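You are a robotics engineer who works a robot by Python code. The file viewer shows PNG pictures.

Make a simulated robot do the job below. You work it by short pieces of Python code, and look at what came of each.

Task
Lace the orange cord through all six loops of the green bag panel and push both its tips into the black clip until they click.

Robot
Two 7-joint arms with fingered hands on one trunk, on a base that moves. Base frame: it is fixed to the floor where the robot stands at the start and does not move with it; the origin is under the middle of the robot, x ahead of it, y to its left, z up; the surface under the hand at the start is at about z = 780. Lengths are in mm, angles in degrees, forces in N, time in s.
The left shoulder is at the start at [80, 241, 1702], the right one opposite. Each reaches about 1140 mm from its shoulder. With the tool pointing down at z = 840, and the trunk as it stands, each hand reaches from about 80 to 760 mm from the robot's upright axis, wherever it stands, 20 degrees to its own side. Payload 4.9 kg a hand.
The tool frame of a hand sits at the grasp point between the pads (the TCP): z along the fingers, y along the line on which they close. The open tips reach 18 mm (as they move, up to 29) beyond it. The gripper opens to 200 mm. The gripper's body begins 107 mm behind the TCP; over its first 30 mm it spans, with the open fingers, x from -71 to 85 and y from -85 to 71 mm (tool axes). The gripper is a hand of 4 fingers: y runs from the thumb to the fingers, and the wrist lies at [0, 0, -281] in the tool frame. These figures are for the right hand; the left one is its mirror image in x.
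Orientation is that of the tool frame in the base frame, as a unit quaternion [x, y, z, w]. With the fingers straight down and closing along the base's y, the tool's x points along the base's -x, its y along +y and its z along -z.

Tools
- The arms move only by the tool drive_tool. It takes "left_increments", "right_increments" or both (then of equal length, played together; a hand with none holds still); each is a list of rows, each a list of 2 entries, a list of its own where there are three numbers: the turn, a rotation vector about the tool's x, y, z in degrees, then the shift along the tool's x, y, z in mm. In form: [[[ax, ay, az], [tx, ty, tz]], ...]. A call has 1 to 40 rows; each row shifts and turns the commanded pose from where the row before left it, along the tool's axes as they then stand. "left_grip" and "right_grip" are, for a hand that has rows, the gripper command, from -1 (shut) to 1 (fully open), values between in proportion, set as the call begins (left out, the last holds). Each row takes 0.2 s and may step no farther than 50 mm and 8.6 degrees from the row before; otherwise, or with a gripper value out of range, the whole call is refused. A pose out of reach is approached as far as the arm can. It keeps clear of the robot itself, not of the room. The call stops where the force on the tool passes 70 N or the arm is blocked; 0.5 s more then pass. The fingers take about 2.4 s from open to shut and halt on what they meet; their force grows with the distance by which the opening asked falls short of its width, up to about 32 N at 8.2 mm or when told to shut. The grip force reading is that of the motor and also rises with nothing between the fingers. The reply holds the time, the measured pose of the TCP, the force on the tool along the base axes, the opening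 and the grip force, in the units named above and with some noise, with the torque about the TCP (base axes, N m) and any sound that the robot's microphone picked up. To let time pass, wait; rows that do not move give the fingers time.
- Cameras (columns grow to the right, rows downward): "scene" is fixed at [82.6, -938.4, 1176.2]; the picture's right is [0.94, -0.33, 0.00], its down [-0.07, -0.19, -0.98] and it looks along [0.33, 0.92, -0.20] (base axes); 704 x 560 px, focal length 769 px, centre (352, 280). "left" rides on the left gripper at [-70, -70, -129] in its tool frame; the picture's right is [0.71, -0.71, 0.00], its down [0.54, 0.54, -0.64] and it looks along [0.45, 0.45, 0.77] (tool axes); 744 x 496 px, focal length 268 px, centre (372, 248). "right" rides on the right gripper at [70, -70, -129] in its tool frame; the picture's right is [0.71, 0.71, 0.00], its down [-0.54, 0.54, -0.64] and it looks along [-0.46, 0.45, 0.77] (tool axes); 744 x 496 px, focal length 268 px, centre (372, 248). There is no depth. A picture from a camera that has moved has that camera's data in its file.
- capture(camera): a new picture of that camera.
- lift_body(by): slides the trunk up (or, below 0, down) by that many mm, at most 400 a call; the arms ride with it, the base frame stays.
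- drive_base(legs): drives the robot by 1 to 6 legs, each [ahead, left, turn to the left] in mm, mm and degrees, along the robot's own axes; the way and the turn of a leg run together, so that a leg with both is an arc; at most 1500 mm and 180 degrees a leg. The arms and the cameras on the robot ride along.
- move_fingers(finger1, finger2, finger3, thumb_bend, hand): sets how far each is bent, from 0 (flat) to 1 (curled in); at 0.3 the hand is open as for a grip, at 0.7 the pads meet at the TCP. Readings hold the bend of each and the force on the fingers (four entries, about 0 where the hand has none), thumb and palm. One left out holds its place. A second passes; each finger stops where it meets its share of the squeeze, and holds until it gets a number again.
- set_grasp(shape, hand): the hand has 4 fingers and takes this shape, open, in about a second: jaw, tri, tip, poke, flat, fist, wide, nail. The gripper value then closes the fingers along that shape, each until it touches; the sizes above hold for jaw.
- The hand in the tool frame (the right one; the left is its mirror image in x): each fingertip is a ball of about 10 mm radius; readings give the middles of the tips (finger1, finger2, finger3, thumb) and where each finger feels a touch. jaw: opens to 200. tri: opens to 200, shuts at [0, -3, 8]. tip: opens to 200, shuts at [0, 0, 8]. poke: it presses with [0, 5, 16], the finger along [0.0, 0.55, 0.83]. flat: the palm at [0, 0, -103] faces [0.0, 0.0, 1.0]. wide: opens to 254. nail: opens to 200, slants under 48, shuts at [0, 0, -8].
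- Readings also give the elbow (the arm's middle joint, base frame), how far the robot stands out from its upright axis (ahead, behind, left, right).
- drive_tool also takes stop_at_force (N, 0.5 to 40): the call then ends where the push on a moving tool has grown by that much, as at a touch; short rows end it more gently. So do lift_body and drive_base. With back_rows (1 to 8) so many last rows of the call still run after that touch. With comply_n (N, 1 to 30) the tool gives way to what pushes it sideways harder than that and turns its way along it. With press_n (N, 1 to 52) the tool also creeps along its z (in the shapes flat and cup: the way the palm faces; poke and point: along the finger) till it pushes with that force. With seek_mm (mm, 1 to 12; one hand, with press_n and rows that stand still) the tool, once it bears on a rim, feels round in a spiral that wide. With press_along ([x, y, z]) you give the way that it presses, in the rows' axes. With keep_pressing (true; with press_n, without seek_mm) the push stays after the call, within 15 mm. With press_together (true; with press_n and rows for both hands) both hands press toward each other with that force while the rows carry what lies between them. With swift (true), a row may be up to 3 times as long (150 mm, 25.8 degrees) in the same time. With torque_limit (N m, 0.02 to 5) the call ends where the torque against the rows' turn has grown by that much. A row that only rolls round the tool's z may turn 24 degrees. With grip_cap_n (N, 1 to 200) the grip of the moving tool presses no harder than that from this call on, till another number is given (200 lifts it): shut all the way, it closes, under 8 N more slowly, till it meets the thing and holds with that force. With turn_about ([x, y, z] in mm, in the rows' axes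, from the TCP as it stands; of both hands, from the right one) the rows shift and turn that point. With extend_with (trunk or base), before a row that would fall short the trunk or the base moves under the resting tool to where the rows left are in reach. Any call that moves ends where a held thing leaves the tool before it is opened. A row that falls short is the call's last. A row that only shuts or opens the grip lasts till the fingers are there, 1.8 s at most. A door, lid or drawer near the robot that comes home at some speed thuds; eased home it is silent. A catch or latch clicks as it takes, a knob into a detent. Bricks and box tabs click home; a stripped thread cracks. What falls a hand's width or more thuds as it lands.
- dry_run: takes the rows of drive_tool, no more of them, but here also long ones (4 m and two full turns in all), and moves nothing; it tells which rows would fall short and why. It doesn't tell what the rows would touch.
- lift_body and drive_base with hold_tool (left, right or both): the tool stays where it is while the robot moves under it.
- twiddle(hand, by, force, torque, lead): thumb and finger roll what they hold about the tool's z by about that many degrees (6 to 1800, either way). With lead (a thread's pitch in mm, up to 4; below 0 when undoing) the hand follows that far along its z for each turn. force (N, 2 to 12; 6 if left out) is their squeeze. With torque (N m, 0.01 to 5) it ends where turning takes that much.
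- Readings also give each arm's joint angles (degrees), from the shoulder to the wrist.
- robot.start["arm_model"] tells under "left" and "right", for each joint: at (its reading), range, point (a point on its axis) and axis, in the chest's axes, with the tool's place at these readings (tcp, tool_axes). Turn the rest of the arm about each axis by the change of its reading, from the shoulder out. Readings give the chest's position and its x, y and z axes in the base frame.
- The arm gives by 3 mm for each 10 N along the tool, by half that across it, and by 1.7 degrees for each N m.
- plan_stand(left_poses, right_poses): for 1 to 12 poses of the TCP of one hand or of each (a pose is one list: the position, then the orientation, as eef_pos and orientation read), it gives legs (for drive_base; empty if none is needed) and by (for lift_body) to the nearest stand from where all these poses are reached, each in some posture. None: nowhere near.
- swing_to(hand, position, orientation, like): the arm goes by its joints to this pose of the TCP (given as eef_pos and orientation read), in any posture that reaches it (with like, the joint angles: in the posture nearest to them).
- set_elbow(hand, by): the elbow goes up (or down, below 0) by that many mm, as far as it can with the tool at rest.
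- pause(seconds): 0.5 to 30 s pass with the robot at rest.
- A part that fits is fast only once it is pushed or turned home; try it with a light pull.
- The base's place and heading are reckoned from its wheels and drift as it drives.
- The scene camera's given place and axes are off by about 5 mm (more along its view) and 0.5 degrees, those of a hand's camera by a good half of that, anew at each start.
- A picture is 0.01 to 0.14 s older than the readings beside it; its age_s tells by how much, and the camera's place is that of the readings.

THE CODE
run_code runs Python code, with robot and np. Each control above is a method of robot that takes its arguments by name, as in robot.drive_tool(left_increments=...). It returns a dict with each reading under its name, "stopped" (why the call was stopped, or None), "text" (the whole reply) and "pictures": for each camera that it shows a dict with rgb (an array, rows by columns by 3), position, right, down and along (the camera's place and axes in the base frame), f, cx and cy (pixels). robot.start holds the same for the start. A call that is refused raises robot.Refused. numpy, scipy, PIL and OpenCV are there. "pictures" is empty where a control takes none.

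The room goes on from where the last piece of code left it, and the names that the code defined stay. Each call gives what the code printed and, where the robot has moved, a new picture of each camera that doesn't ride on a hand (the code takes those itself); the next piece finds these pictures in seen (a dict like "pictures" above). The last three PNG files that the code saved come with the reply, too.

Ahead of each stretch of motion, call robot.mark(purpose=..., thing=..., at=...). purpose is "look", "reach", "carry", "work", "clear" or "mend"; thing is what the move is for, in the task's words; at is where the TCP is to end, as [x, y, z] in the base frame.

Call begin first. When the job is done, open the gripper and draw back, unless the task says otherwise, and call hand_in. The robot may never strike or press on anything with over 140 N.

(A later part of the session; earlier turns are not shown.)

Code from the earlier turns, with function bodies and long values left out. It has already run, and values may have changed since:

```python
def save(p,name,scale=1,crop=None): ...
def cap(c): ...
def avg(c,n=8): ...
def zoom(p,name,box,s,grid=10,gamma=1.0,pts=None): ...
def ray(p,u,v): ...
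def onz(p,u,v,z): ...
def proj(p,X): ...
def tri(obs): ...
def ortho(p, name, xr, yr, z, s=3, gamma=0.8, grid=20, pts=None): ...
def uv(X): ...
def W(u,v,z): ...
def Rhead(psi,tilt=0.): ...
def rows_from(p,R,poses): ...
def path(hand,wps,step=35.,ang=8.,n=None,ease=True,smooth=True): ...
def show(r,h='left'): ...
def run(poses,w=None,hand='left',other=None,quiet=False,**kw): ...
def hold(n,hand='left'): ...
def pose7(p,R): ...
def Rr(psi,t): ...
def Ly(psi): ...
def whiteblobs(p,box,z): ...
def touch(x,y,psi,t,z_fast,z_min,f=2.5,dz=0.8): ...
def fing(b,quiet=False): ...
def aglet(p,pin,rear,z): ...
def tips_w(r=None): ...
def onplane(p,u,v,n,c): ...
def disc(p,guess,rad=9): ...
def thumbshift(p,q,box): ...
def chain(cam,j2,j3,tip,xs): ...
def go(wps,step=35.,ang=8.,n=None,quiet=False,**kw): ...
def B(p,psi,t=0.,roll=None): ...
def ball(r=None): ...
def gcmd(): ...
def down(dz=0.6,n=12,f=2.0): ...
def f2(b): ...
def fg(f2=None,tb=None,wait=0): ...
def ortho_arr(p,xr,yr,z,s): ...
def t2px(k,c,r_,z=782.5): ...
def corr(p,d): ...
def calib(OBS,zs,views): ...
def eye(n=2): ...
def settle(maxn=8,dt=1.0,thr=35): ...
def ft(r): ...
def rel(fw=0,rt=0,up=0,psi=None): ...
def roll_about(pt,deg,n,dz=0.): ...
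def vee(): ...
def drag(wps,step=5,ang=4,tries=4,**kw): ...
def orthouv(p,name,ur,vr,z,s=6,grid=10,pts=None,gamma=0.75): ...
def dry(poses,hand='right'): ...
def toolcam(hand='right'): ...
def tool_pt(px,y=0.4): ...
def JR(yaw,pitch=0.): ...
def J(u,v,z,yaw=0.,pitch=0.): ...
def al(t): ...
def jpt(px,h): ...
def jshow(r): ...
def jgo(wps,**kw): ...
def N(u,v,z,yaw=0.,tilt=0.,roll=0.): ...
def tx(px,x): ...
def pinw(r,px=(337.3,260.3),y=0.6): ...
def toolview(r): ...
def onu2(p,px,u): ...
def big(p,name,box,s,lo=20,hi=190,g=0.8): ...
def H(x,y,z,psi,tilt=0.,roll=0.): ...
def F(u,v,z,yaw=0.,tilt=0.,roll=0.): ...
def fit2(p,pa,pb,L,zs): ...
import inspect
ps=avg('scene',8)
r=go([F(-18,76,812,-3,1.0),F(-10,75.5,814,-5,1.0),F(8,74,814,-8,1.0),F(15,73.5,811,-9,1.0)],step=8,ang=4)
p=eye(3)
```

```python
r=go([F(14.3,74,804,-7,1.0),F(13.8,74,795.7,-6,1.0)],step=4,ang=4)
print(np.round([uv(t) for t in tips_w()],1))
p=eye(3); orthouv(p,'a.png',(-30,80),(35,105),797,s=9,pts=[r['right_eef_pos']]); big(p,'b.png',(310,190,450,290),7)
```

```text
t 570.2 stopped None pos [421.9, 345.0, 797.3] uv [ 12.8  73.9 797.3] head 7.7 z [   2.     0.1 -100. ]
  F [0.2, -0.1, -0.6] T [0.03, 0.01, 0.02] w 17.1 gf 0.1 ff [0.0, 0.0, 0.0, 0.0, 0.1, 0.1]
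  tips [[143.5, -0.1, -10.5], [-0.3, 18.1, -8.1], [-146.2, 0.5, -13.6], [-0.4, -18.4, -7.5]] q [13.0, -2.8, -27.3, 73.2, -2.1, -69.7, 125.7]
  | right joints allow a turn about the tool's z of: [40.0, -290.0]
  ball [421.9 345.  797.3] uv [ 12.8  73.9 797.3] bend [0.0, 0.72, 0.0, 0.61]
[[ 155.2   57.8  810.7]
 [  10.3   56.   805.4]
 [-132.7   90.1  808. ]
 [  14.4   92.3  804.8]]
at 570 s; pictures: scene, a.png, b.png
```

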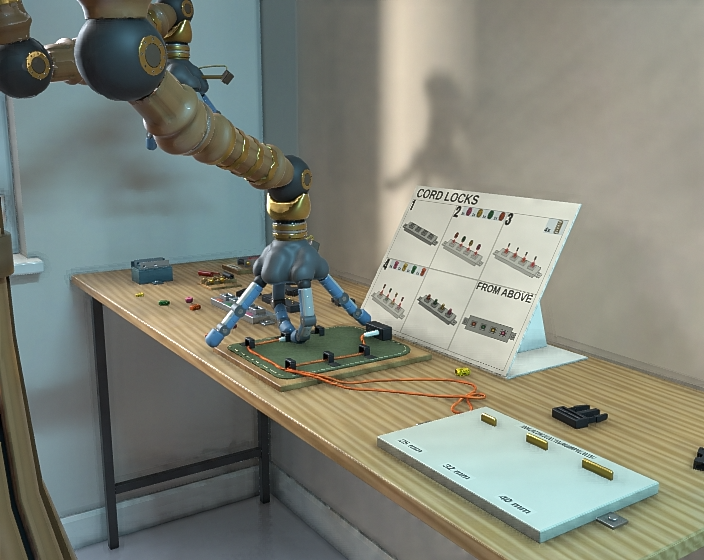

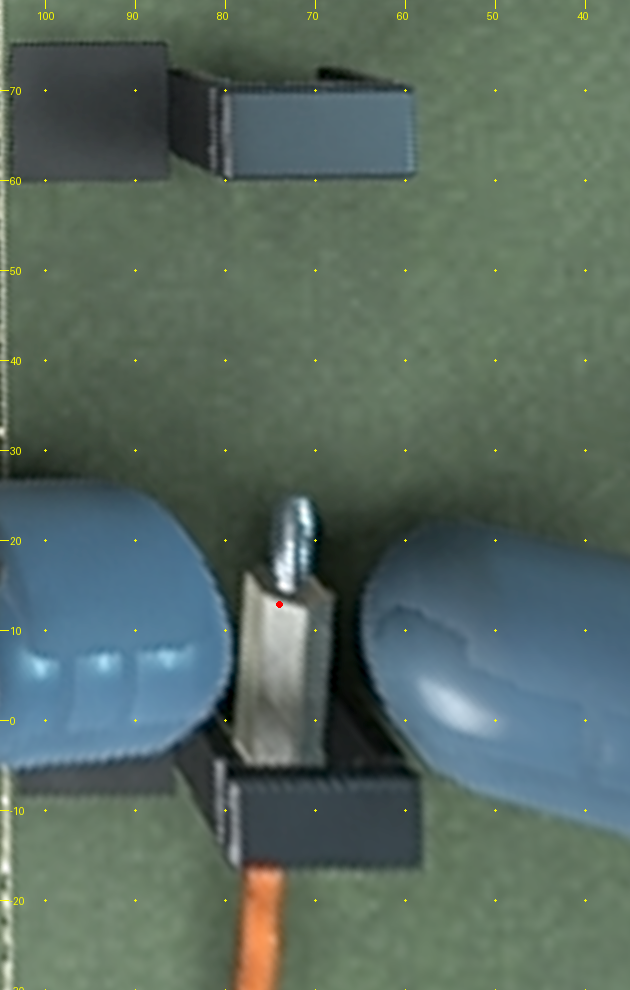

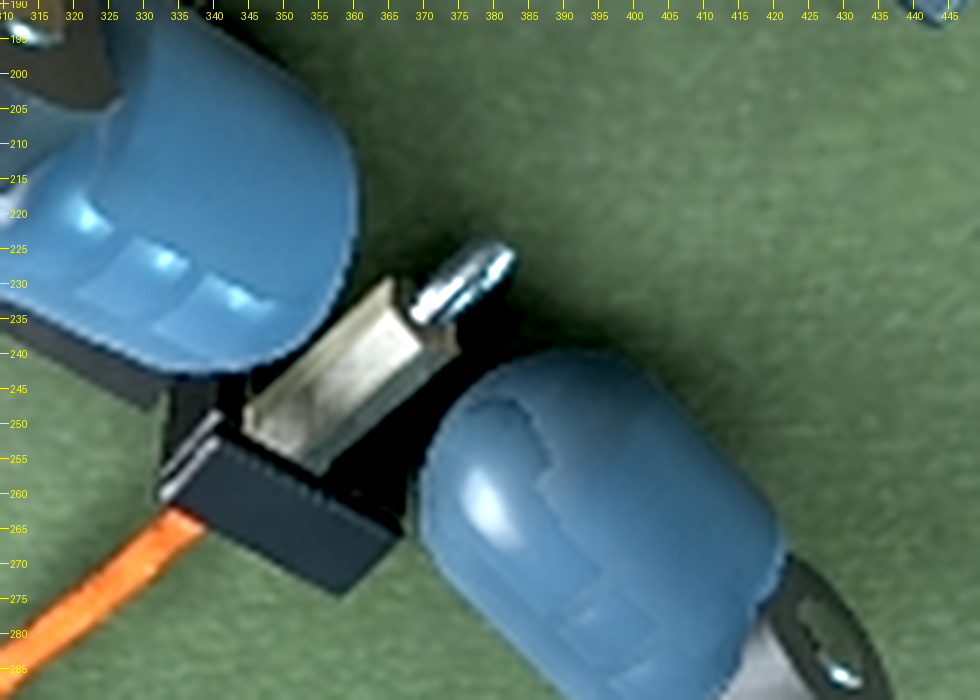

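```python
r=go([F(13.8,73.3,794.5,-6,1.2)],step=4,ang=4,quiet=True)
r=run(hold(6,'right'),hand='right',w=0,grip_cap_n=2.8)
print(np.round([uv(t) for t in tips_w()],1))
p=eye(3); orthouv(p,'a.png',(-30,80),(35,105),797,s=9,pts=[r['right_eef_pos']]); big(p,'b.png',(310,190,450,290),7)
```

```text
ball [423.6 344.9 795.7] uv [ 14.4  73.4 795.7] bend [0.0, 0.72, 0.0, 0.61]
t 572.5 stopped None pos [423.2, 344.8, 796.2] uv [ 14.   73.4 796.2] head 7.7 z [   1.6   -0.1 -100. ]
  F [-1.6, -0.5, 1.8] T [-0.02, 0.13, 0.0] w 0.6 gf 3.1 ff [0.5, 2.7, 1.3, 0.0, 2.3, 0.0]
  tips [[134.8, -0.6, -3.9], [-0.3, 9.4, -7.9], [-135.4, 0.3, -4.2], [-0.1, -10.5, -7.5]] q [13.0, -2.6, -27.3, 72.9, -1.9, -69.8, 125.6]
  | right_touch: [[133.5, 0.2, 5.3], [0.1, 2.9, -2.9], [-134.3, -0.2, 4.2], [-0.3, -3.2, -3.4]]
  | right joints allow a turn about the tool's z of: [40.0, -290.0]
[[ 148.    58.7  802.2]
 [  12.5   64.1  804.1]
 [-120.6   88.5  798.3]
 [  15.    83.9  803.7]]
at 573 s; pictures: scene, a.png, b.png
```

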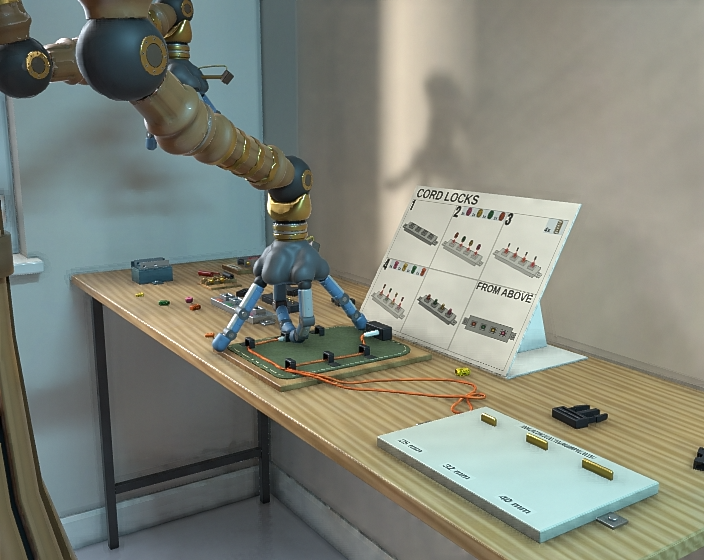

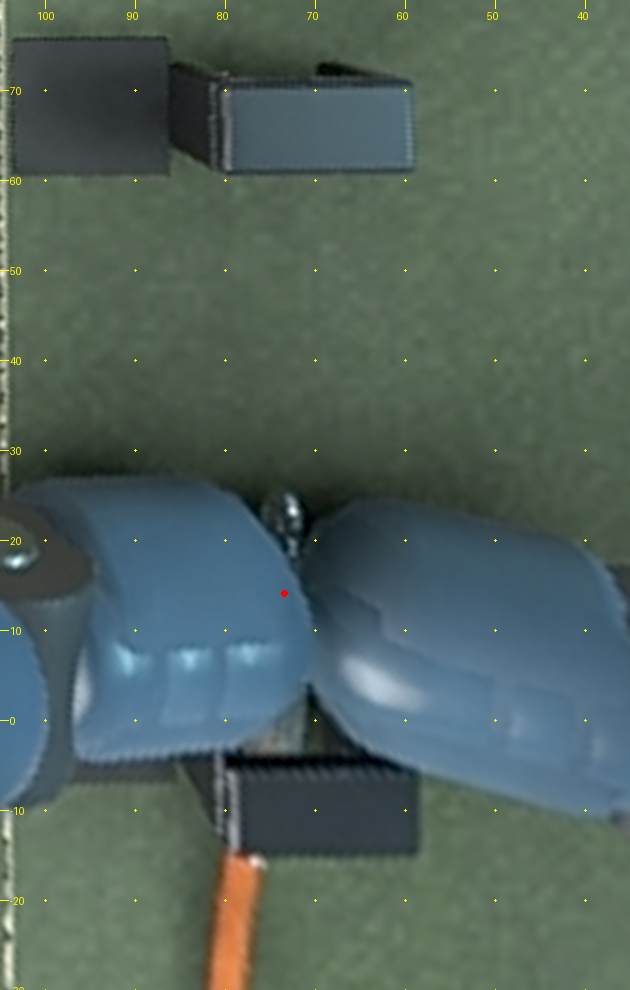

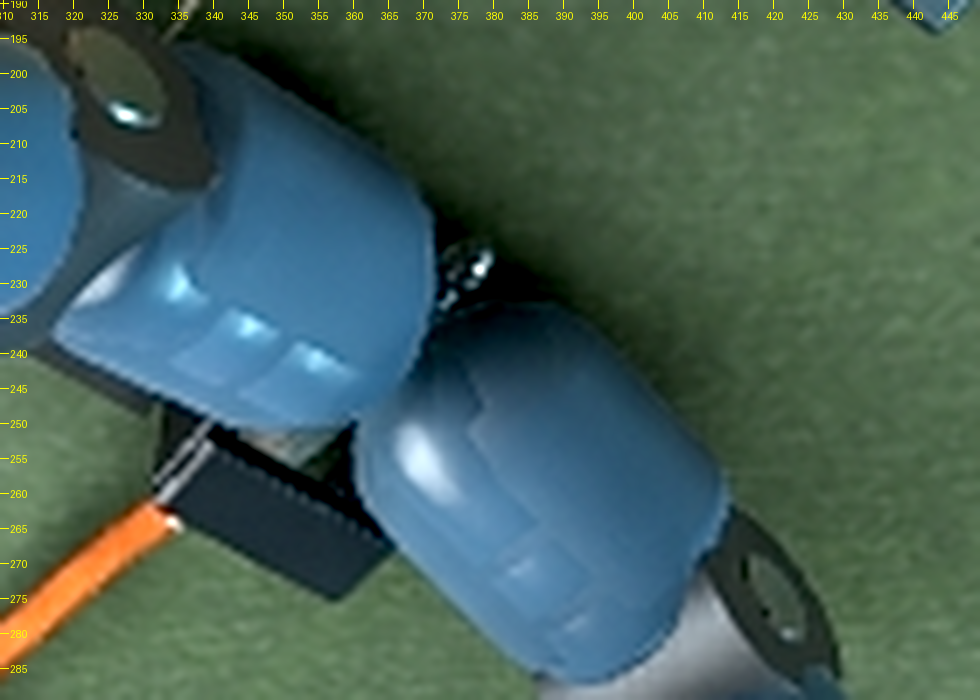

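```python
robot.mark(purpose='work',thing='pull the second tip through the second left loop to the third',at=W(51,75,798).tolist())
r=go([F(16.5,73.5,797.2,-6.5,0.5),F(24,74,798.3,-8,0.1),F(34,74.5,798.5,-9.5,-0.6)],step=3.5,ang=2)
print(np.round([uv(t) for t in tips_w()],1))
p=eye(3); orthouv(p,'a.png',(-30,80),(35,105),798,s=9,pts=[r['right_eef_pos']]); big(p,'b.png',(310,190,450,290),7)
```

```text
t 574.3 stopped None pos [442.4, 350.3, 799.5] uv [ 34.   74.  799.5] head 4.6 z [  -0.6   -0.  -100. ]
  F [0.1, -0.9, 0.8] T [0.01, 0.01, 0.04] w 0.5 gf 2.8 ff [0.0, 2.5, 0.1, 0.1, 2.2, 0.0]
  tips [[132.6, -0.1, -4.0], [-0.3, 9.4, -7.9], [-133.3, -0.8, -3.4], [-0.1, -10.5, -7.5]] q [12.8, 0.6, -27.5, 70.3, 0.5, -71.0, 128.3]
  | right_touch: [-, [-0.7, 2.9, -2.1], -, [-0.1, -3.4, -1.9]]
  | right joints allow a turn about the tool's z of: [40.0, -300.0]
  ball [442.4 350.3 799.5] uv [ 34.   74.  799.5] bend [0.14, 0.74, 0.13, 0.65]
[[164.8  52.  802.7]
 [ 32.2  64.8 807.4]
 [-97.3  97.1 803.7]
 [ 35.7  84.4 807. ]]
at 574 s; pictures: scene, a.png, b.png
```

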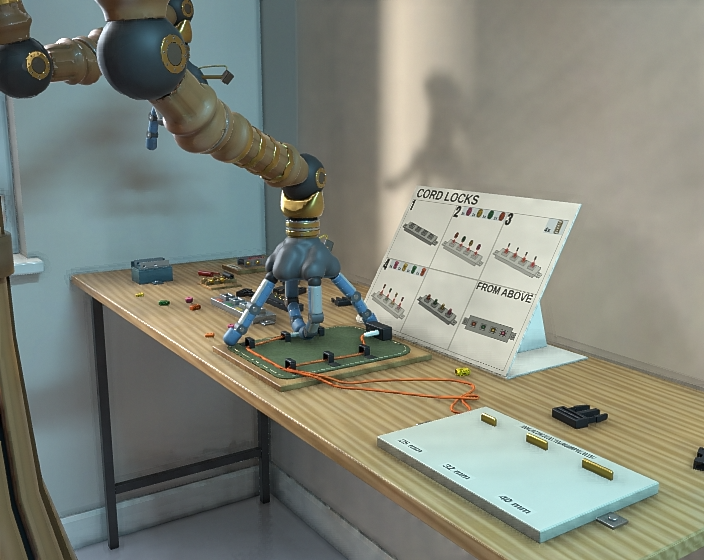

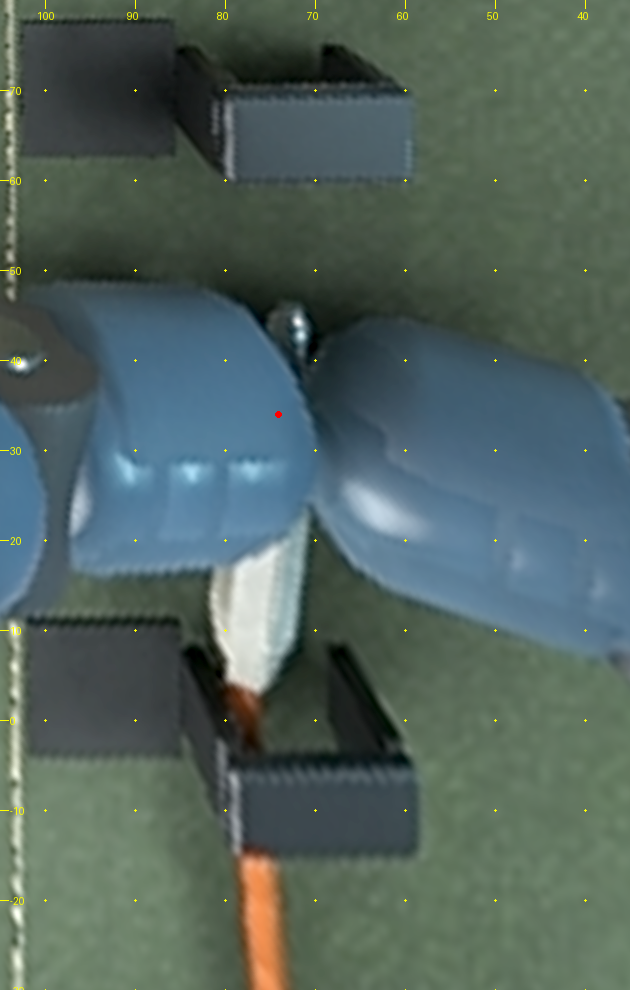

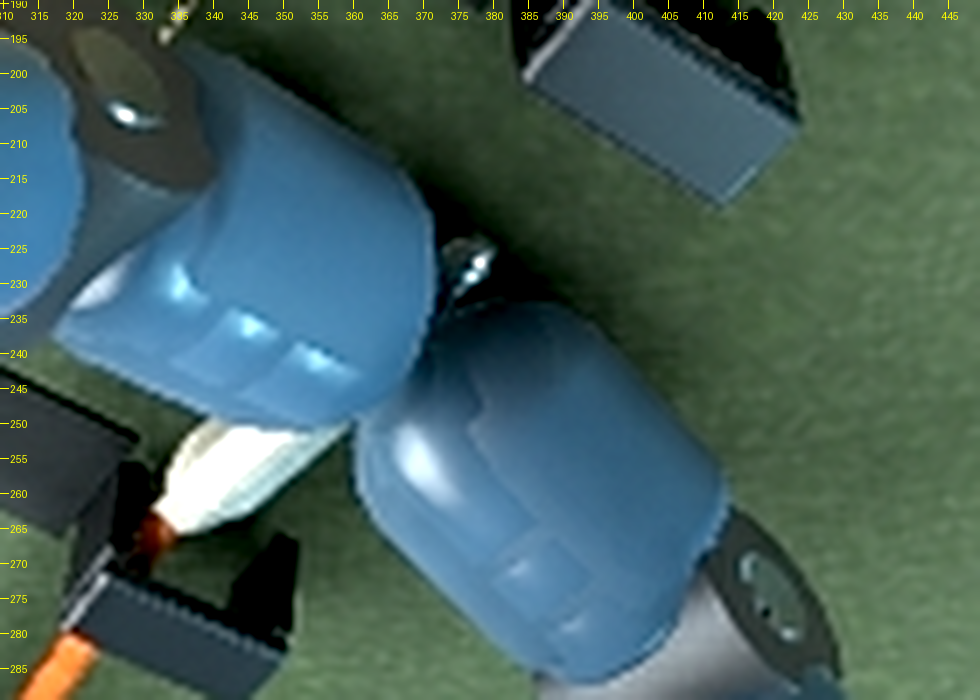

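```python
r=go([F(51.5,76.3,797.8,-9,-1.2)],step=4.5,ang=2)
print(np.round([uv(t) for t in tips_w()],1))
p=eye(3); orthouv(p,'a.png',(-20,90),(35,105),798,s=9,pts=[r['right_eef_pos']]); big(p,'b.png',(310,190,450,290),7)
```

```text
t 575.6 stopped None pos [460.2, 356.1, 799.7] uv [ 52.7  75.3 799.7] head 4.7 z [  -1.6   -0.1 -100. ]
  F [-0.7, -0.6, -0.6] T [-0.01, 0.0, 0.01] w 0.5 gf 2.7 ff [0.0, 2.7, 0.1, 0.0, 2.5, 0.0]
  tips [[132.6, -0.1, -4.0], [-0.3, 9.4, -7.9], [-133.3, -0.8, -3.4], [-0.1, -10.5, -7.5]] q [12.2, 3.4, -27.7, 67.4, 2.4, -70.9, 128.2]
  | right_touch: [-, [-0.9, 2.6, -1.6], -, [0.0, -3.3, -3.0]]
  | right joints allow a turn about the tool's z of: [40.0, -300.0]
  ball [460.2 356.1 799.7] uv [ 52.7  75.3 799.7] bend [0.14, 0.74, 0.12, 0.65]
[[183.5  53.5 801.6]
 [ 51.   66.  807.6]
 [-78.6  98.1 805.2]
 [ 54.4  85.6 807.2]]
at 576 s; pictures: scene, a.png, b.png
```

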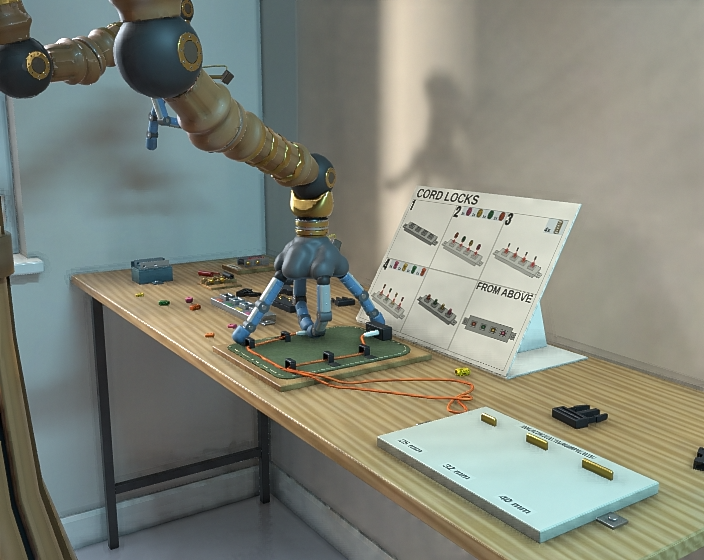

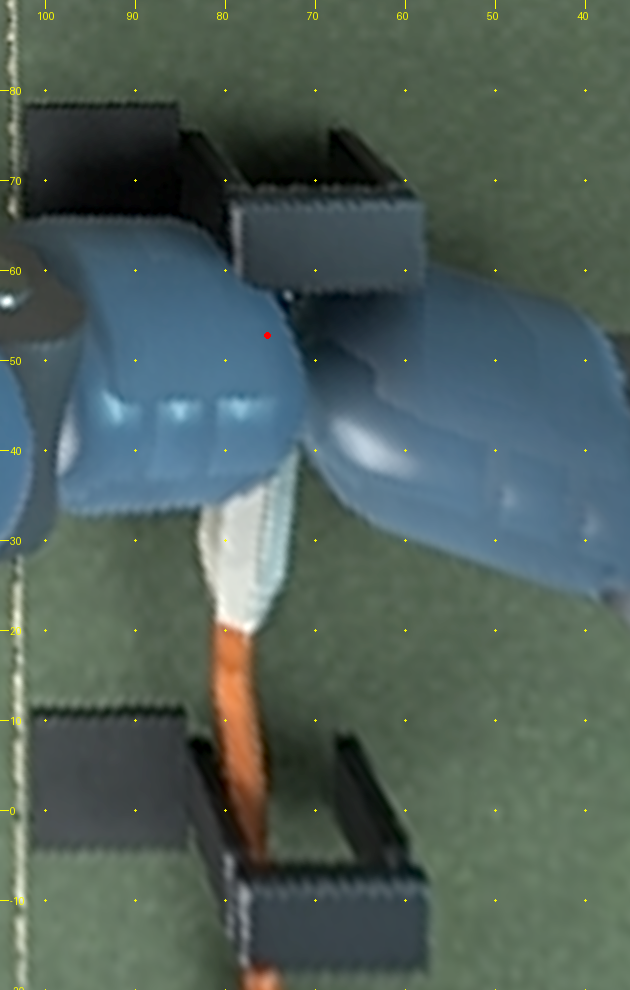

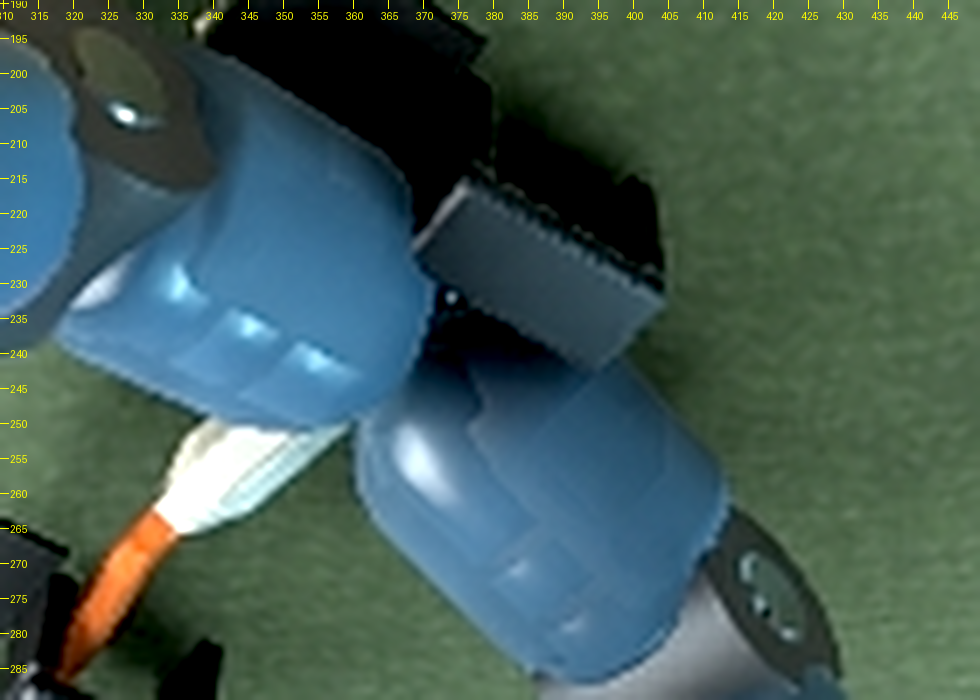

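```python
pe=eye(3); save(pe,'a.png')
ps=avg('scene',4); big(ps,'b.png',(340,170,600,400),4,lo=0,hi=255,g=1)
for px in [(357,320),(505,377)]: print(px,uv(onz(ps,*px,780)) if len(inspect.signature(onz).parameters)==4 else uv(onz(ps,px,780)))
```

```text
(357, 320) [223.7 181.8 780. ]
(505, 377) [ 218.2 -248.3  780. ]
at 576 s; pictures: a.png, b.png
```

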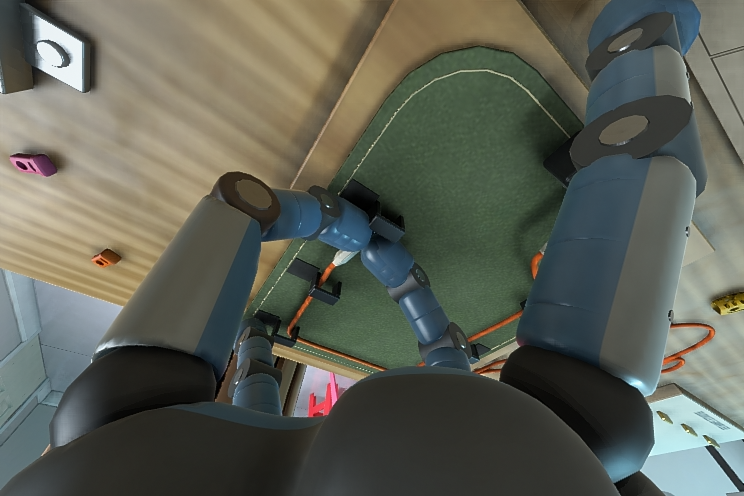

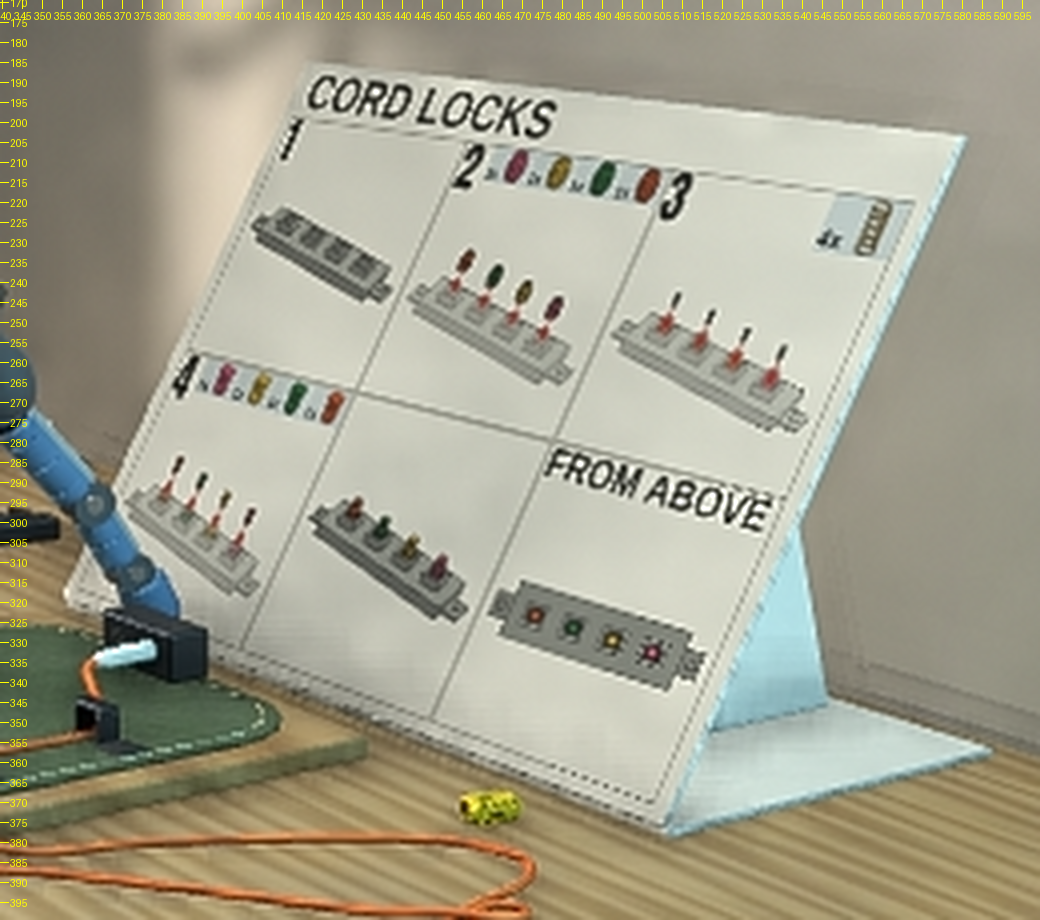

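```python
r=go([F(51.7,76.3,796.3,-9,-1.5)],step=2,ang=2,quiet=True)
r=run(hold(3,'right'),hand='right',w=12,quiet=True)
print(r['right_eef_pos'],r['right_force'],r['right_finger forces'])
p=eye(3); orthouv(p,'a.png',(-20,90),(35,105),797,s=9,pts=[r['right_eef_pos']]); big(p,'b.png',(310,190,450,290),7)
print(np.round([uv(t) for t in tips_w()],1))
```

```text
ball [459.3 355.7 798. ] uv [ 51.7  75.1 798. ] bend [0.14, 0.74, 0.12, 0.65]
[459.4, 355.7, 797.7] [0.5, -0.3, 0.4] [0.1, 0.0, 0.0, 0.0, 0.1, 0.0]
[[192.9  51.9 805.3]
 [ 49.3  59.9 805.1]
 [-89.9  98.9 811.6]
 [ 54.5  90.1 805.6]]
at 578 s; pictures: scene, a.png, b.png
```

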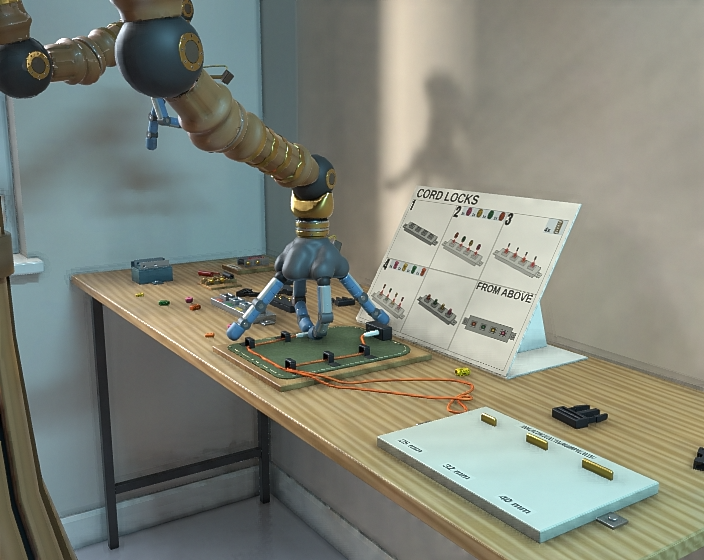

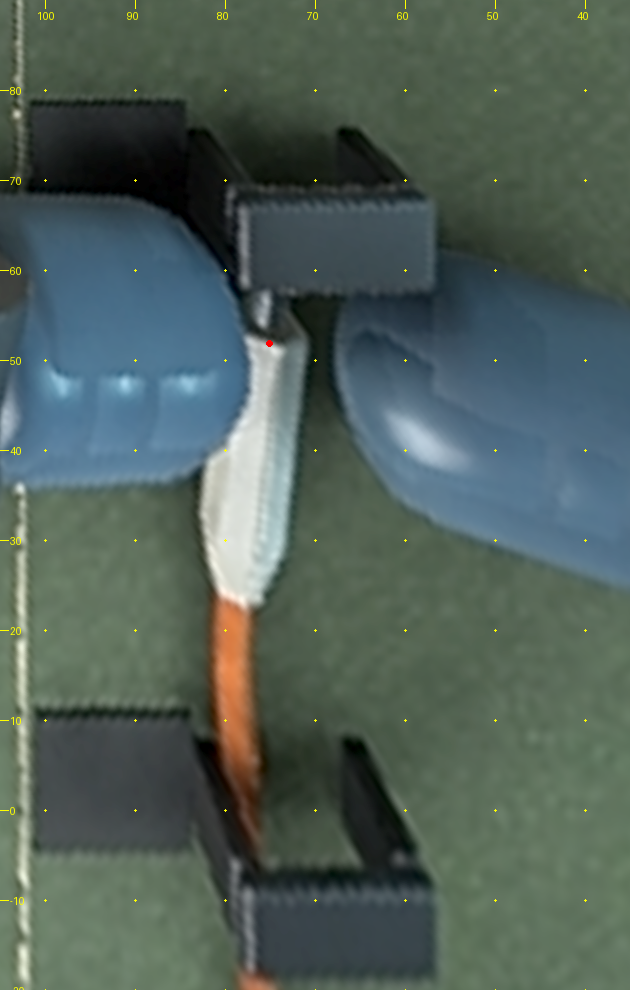

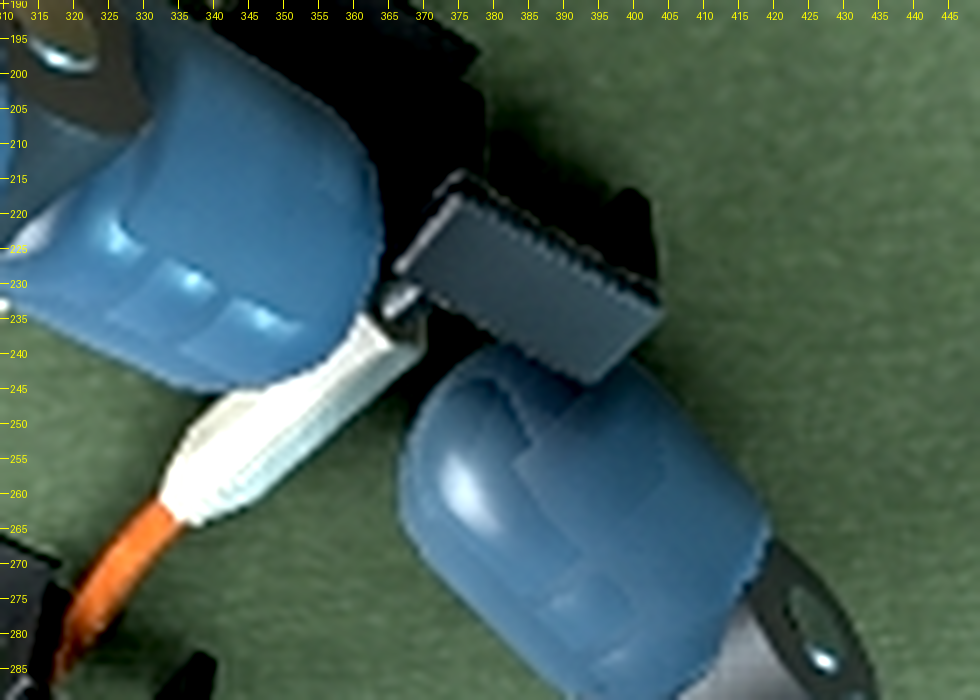

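```python
robot.mark(purpose='reach',thing='rear of the second tip, to push it through the third left loop',at=W(20.2,79.3,797).tolist())
r=go([F(20.2,80.2,795.9,-7,0.1)],step=7,ang=2)
p=eye(3); orthouv(p,'a.png',(-20,90),(35,105),797,s=9,pts=[r['right_eef_pos']])
print(np.round([uv(t) for t in tips_w()],1))
```

```text
t 579.7 stopped None pos [428.4, 353.5, 797.6] uv [ 21.2  80.6 797.6] head 6.7 z [   0.4   -0.2 -100. ]
  F [0.0, 0.0, -0.1] T [0.01, -0.01, -0.01] w 11.4 gf 0.0 ff [0.1, 0.0, 0.1, 0.0, 0.0, 0.0]
  tips [[145.1, -0.1, -11.9], [-0.1, 15.4, -7.4], [-145.7, 0.1, -12.6], [0.0, -15.3, -7.9]] q [12.0, -0.8, -27.7, 71.4, -0.7, -70.4, 127.7]
  | right joints allow a turn about the tool's z of: [40.0, -300.0]
  ball [428.4 353.5 797.6] uv [ 21.2  80.6 797.6] bend [0.0, 0.73, 0.0, 0.62]
[[ 165.    61.6  810.1]
 [  19.1   65.3  805. ]
 [-123.3   99.6  809.6]
 [  23.2   95.7  805.5]]
at 580 s; pictures: scene, a.png
```

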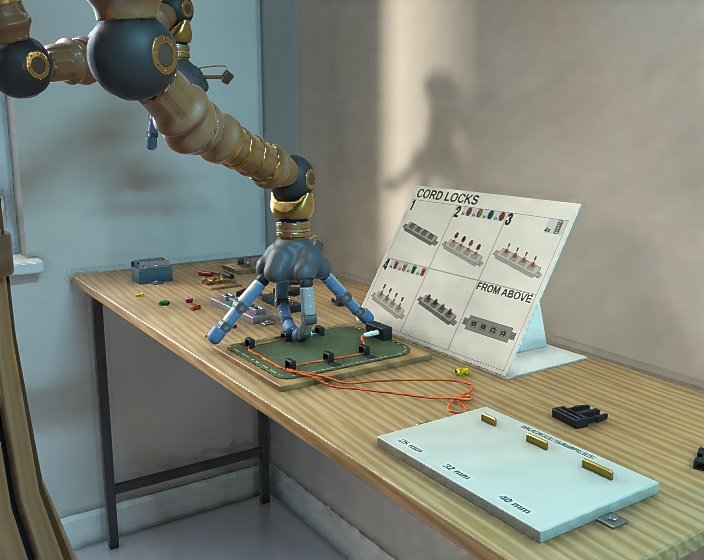

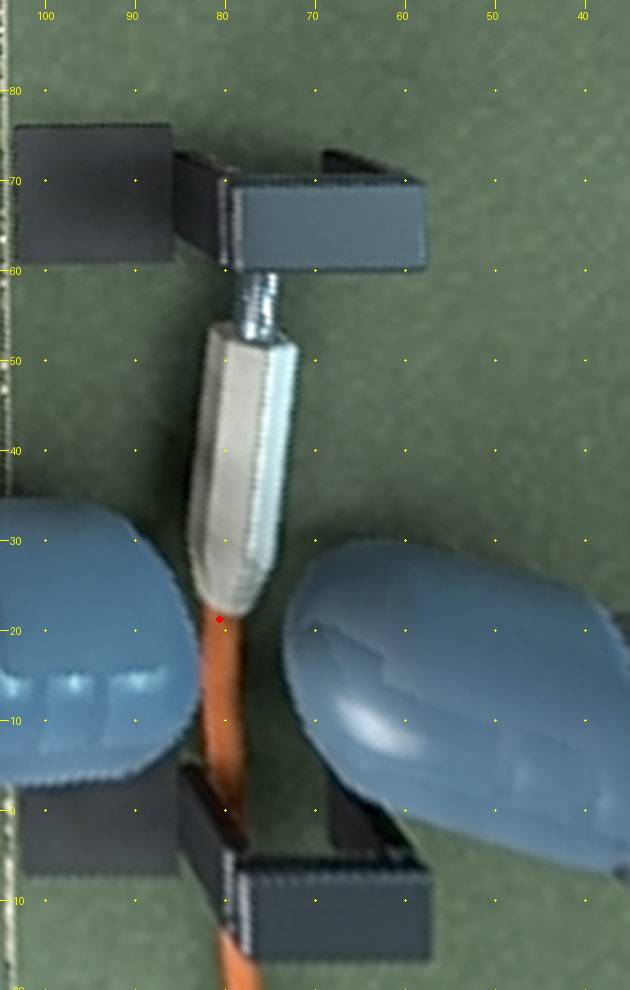

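```python
r=go([F(18.2,80.2,795.4,-7,0.1)],step=7,ang=2,quiet=True)
r=run(hold(5,'right'),hand='right',w=0,grip_cap_n=2.8)
p=eye(3); orthouv(p,'a.png',(-20,90),(35,105),797,s=9,pts=[r['right_eef_pos']]); big(p,'b.png',(310,170,450,270),7)
ps=avg('scene',8); big(ps,'c.png',(295,312,335,342),24)
for nm,X in [('front797',W(53,76,797)),('L3 roof near right',W(63,64,807)),('L3 base near right',W(63,64,792.5))]: print(nm,proj(ps,X).round(1))
print(np.round([uv(t) for t in tips_w()],1))
```

```text
ball [426.8 352.4 797.2] uv [ 19.4  79.9 797.2] bend [0.0, 0.73, 0.0, 0.62]
t 582.1 stopped None pos [427.2, 352.6, 797.6] uv [ 19.8  80.  797.6] head 6.7 z [   0.6   -0.2 -100. ]
  F [0.2, 0.1, 0.9] T [0.02, -0.13, -0.01] w 0.0 gf 3.3 ff [0.9, 1.8, 0.0, 0.0, 1.9, 0.0]
  tips [[135.0, -0.2, -3.7], [-0.1, 7.9, -7.0], [-134.1, -0.1, -4.0], [-0.2, -8.2, -6.8]] q [12.0, -1.1, -27.7, 71.6, -1.0, -70.2, 127.8]
  | right_touch: [[135.0, 0.5, 5.2], [4.2, 2.3, 0.4], -, [5.3, -0.7, -0.5]]
  | right joints allow a turn about the tool's z of: [40.0, -300.0]
front797 [311.4 336.2]
L3 roof near right [319.5 331.5]
L3 base near right [319.6 339.2]
[[ 153.7   62.5  802.1]
 [  18.7   72.2  804.6]
 [-113.1   97.7  800.8]
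 [  20.7   88.2  804.4]]
at 582 s; pictures: scene, a.png, b.png, c.png
```

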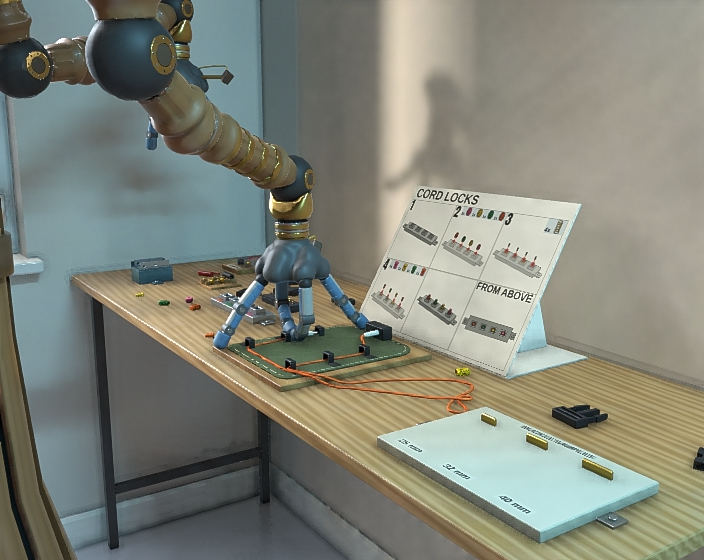

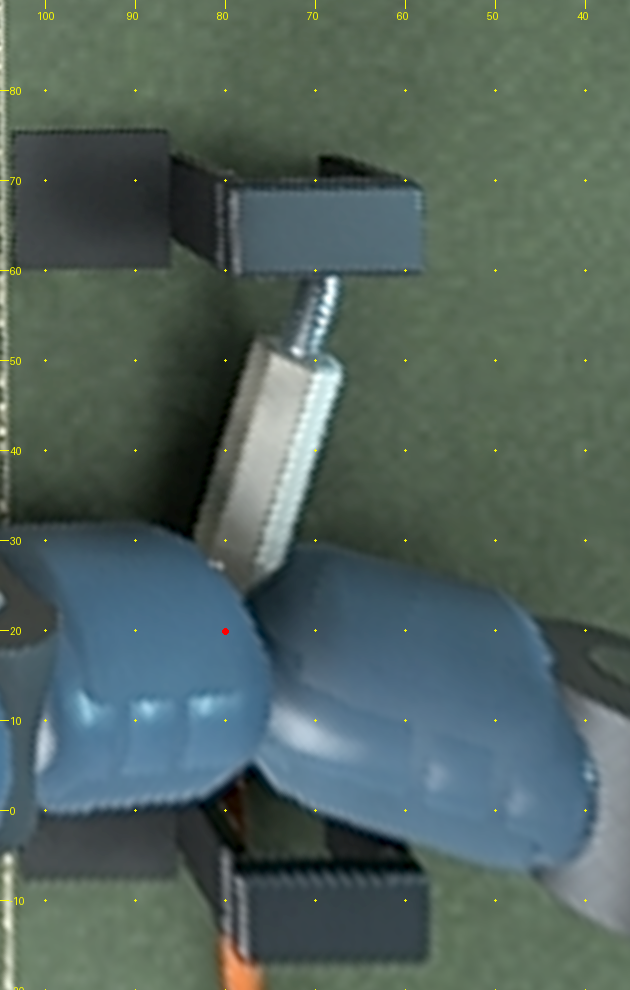

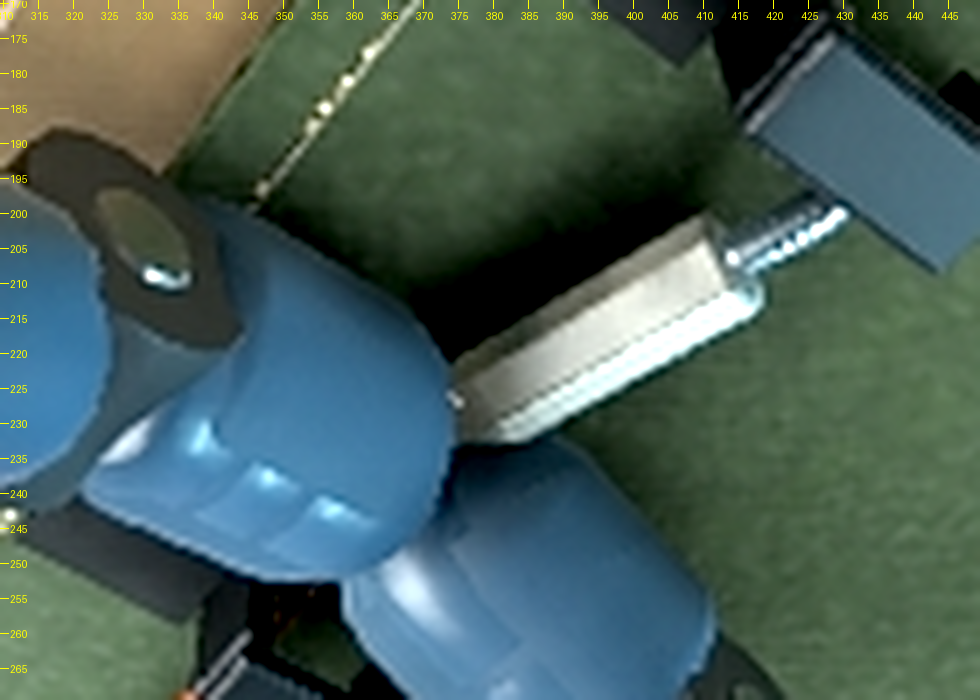

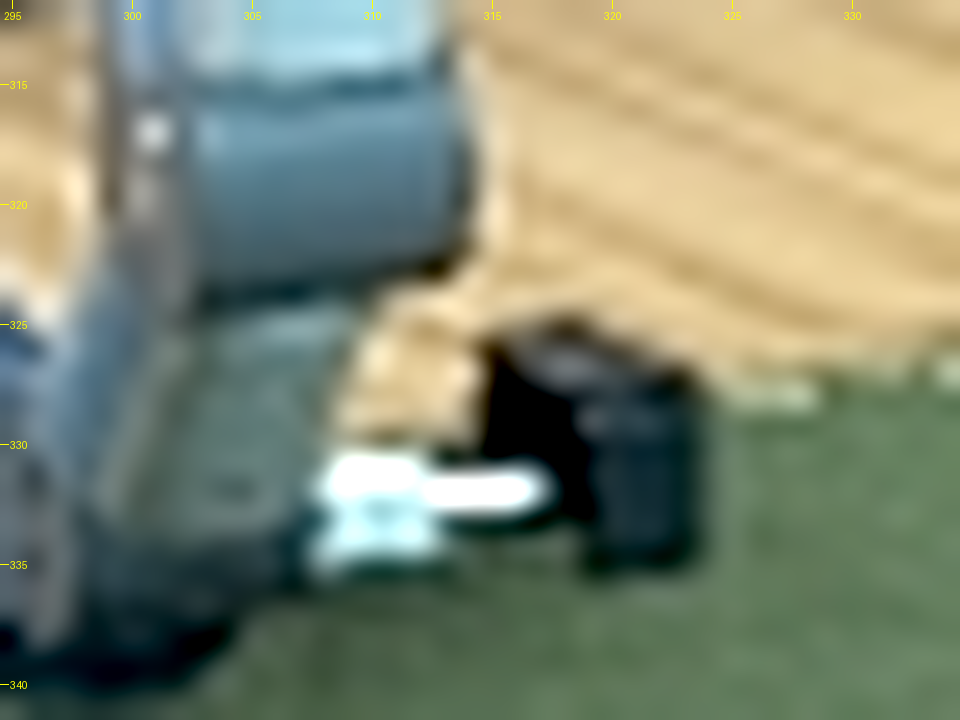

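```python
robot.mark(purpose='work',thing='push the second tip through the third left loop',at=W(52,78,798).tolist())
r=go([F(20,84,796.6,-7,0.0),F(24.5,86.3,796.8,-7,-0.1),F(27.5,85.7,796.7,-7,-0.4)],step=2.5,ang=2)
p=eye(3); orthouv(p,'a.png',(-20,90),(35,105),798,s=9,pts=[r['right_eef_pos']]); big(p,'b.png',(310,170,450,270),7)
ps=avg('scene',8); big(ps,'c.png',(295,312,335,342),24)
print(np.round([uv(t) for t in tips_w()],1))
```

```text
t 583.6 stopped None pos [433.5, 359.4, 798.1] uv [ 27.6  85.  798.1] head 6.8 z [   0.6   -0.2 -100. ]
  F [-2.4, -1.2, 1.7] T [0.01, -0.24, -0.07] w 0.0 gf 3.2 ff [2.1, 1.8, 0.3, 0.0, 1.8, 0.0]
  tips [[132.5, 1.2, -1.2], [-0.1, 7.9, -7.0], [-133.2, -0.5, -3.8], [-0.2, -8.2, -6.8]] q [11.4, 0.3, -28.1, 70.4, -0.2, -70.3, 128.3]
  | right_touch: [[131.7, 1.0, 6.3], [4.4, 1.4, 0.0], -, [5.1, -1.9, -0.1]]
  | right joints allow a turn about the tool's z of: [40.0, -300.0]
  ball [433.5 359.4 798.1] uv [ 27.6  85.  798.1] bend [0.13, 0.75, 0.14, 0.66]
[[ 158.8   66.7  800.1]
 [  26.4   77.2  805.1]
 [-104.4  102.8  801.1]
 [  28.4   93.2  804.9]]
at 584 s; pictures: scene, a.png, b.png, c.png
```

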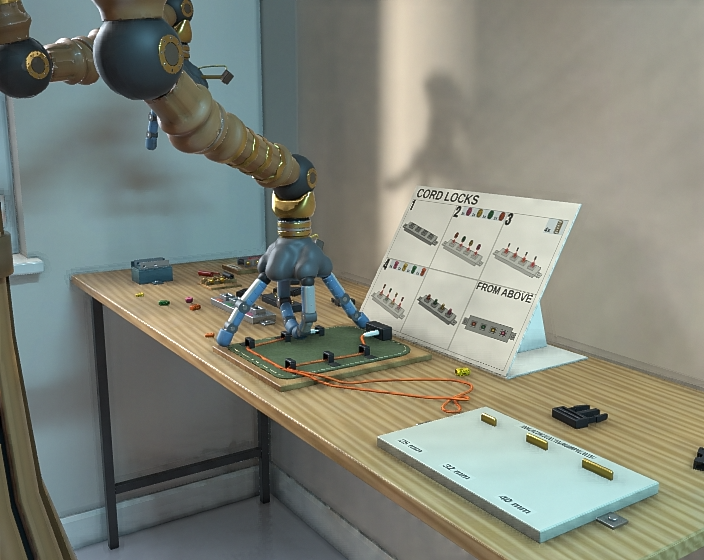

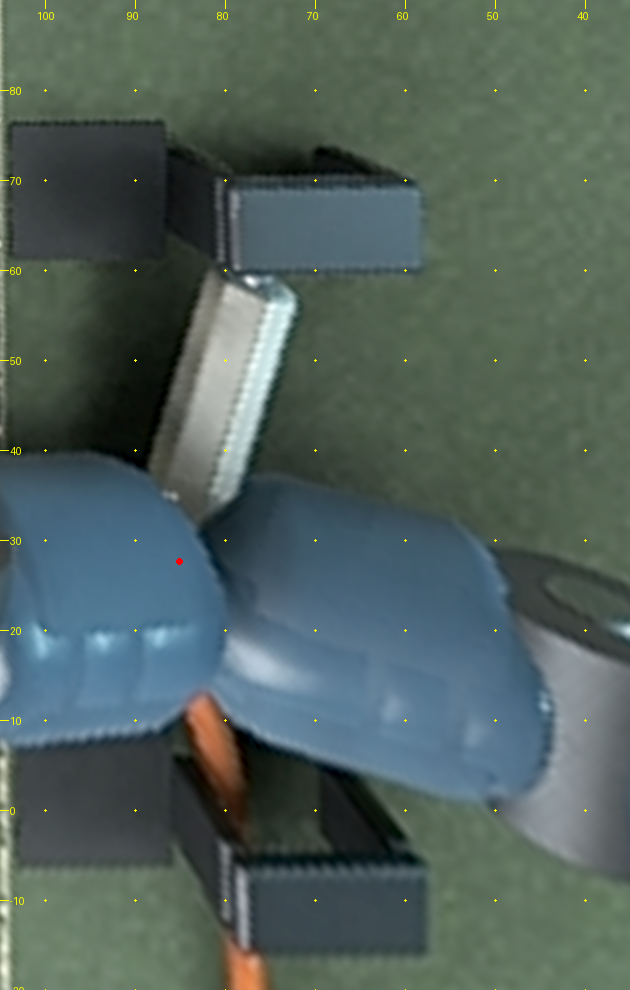

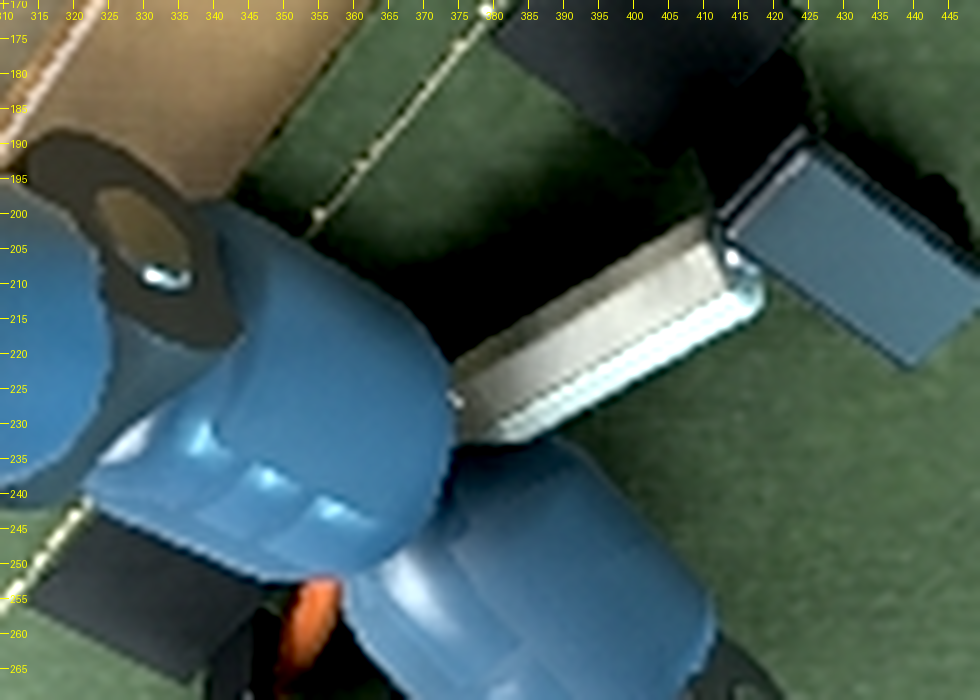

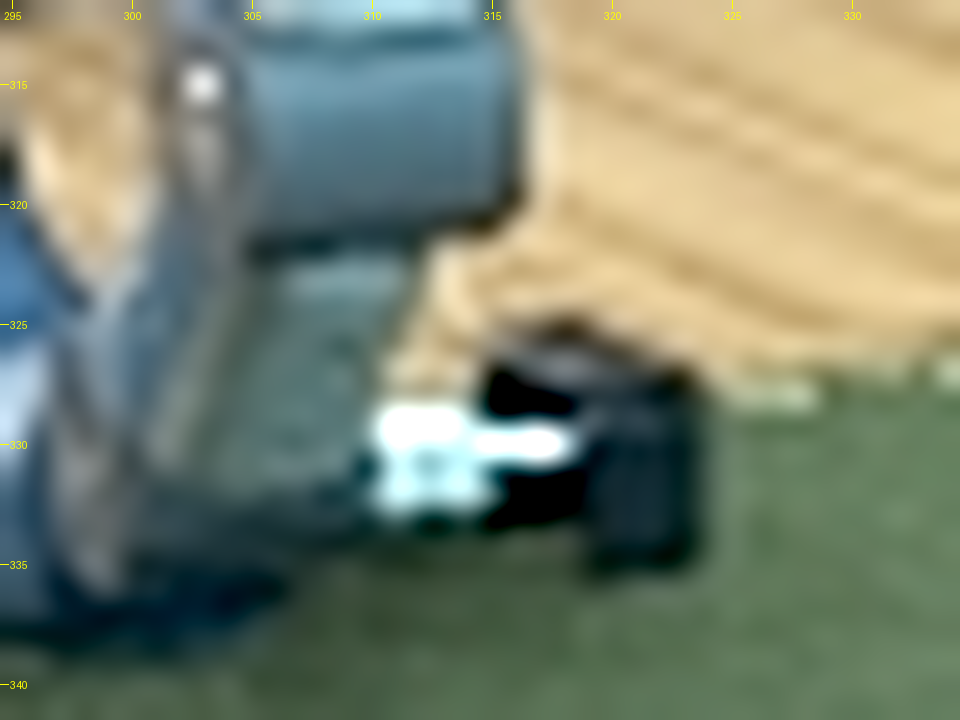

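```python
r=go([F(34.5,83.6,796.7,-7,-0.3)],step=1.8,ang=2)
p=eye(3); orthouv(p,'a.png',(-10,100),(35,105),798,s=9,pts=[r['right_eef_pos']]); big(p,'b.png',(310,170,450,270),7)
print(np.round([uv(t) for t in tips_w()],1))
```

```text
t 585.2 stopped None pos [436.5, 359.9, 799.5] uv [ 30.6  84.8 799.5] head 6.9 z [   0.6   -0.2 -100. ]
  F [-7.4, 0.0, 1.3] T [0.02, -0.19, -0.02] w 0.0 gf 2.4 ff [1.3, 3.8, 0.5, 0.0, 4.7, 0.1]
  tips [[132.7, 0.1, -2.2], [-1.6, 8.9, -7.2], [-135.0, 0.2, -3.6], [-0.2, -8.2, -6.8]] q [11.5, 0.8, -28.0, 69.9, 0.2, -70.3, 127.9]
  | right_touch: [[130.5, 0.7, 5.8], [2.8, 2.5, 1.7], [-133.8, -0.3, 5.0], [3.2, -1.0, 0.3]]
  | right joints allow a turn about the tool's z of: [40.0, -300.0]
  ball [436.5 359.9 799.5] uv [ 30.6  84.8 799.5] bend [0.13, 0.75, 0.13, 0.66]
[[ 162.2   67.8  802.5]
 [  27.9   76.2  806.7]
 [-103.3  101.8  802.3]
 [  31.4   93.   806.3]]
at 585 s; pictures: scene, a.png, b.png
```

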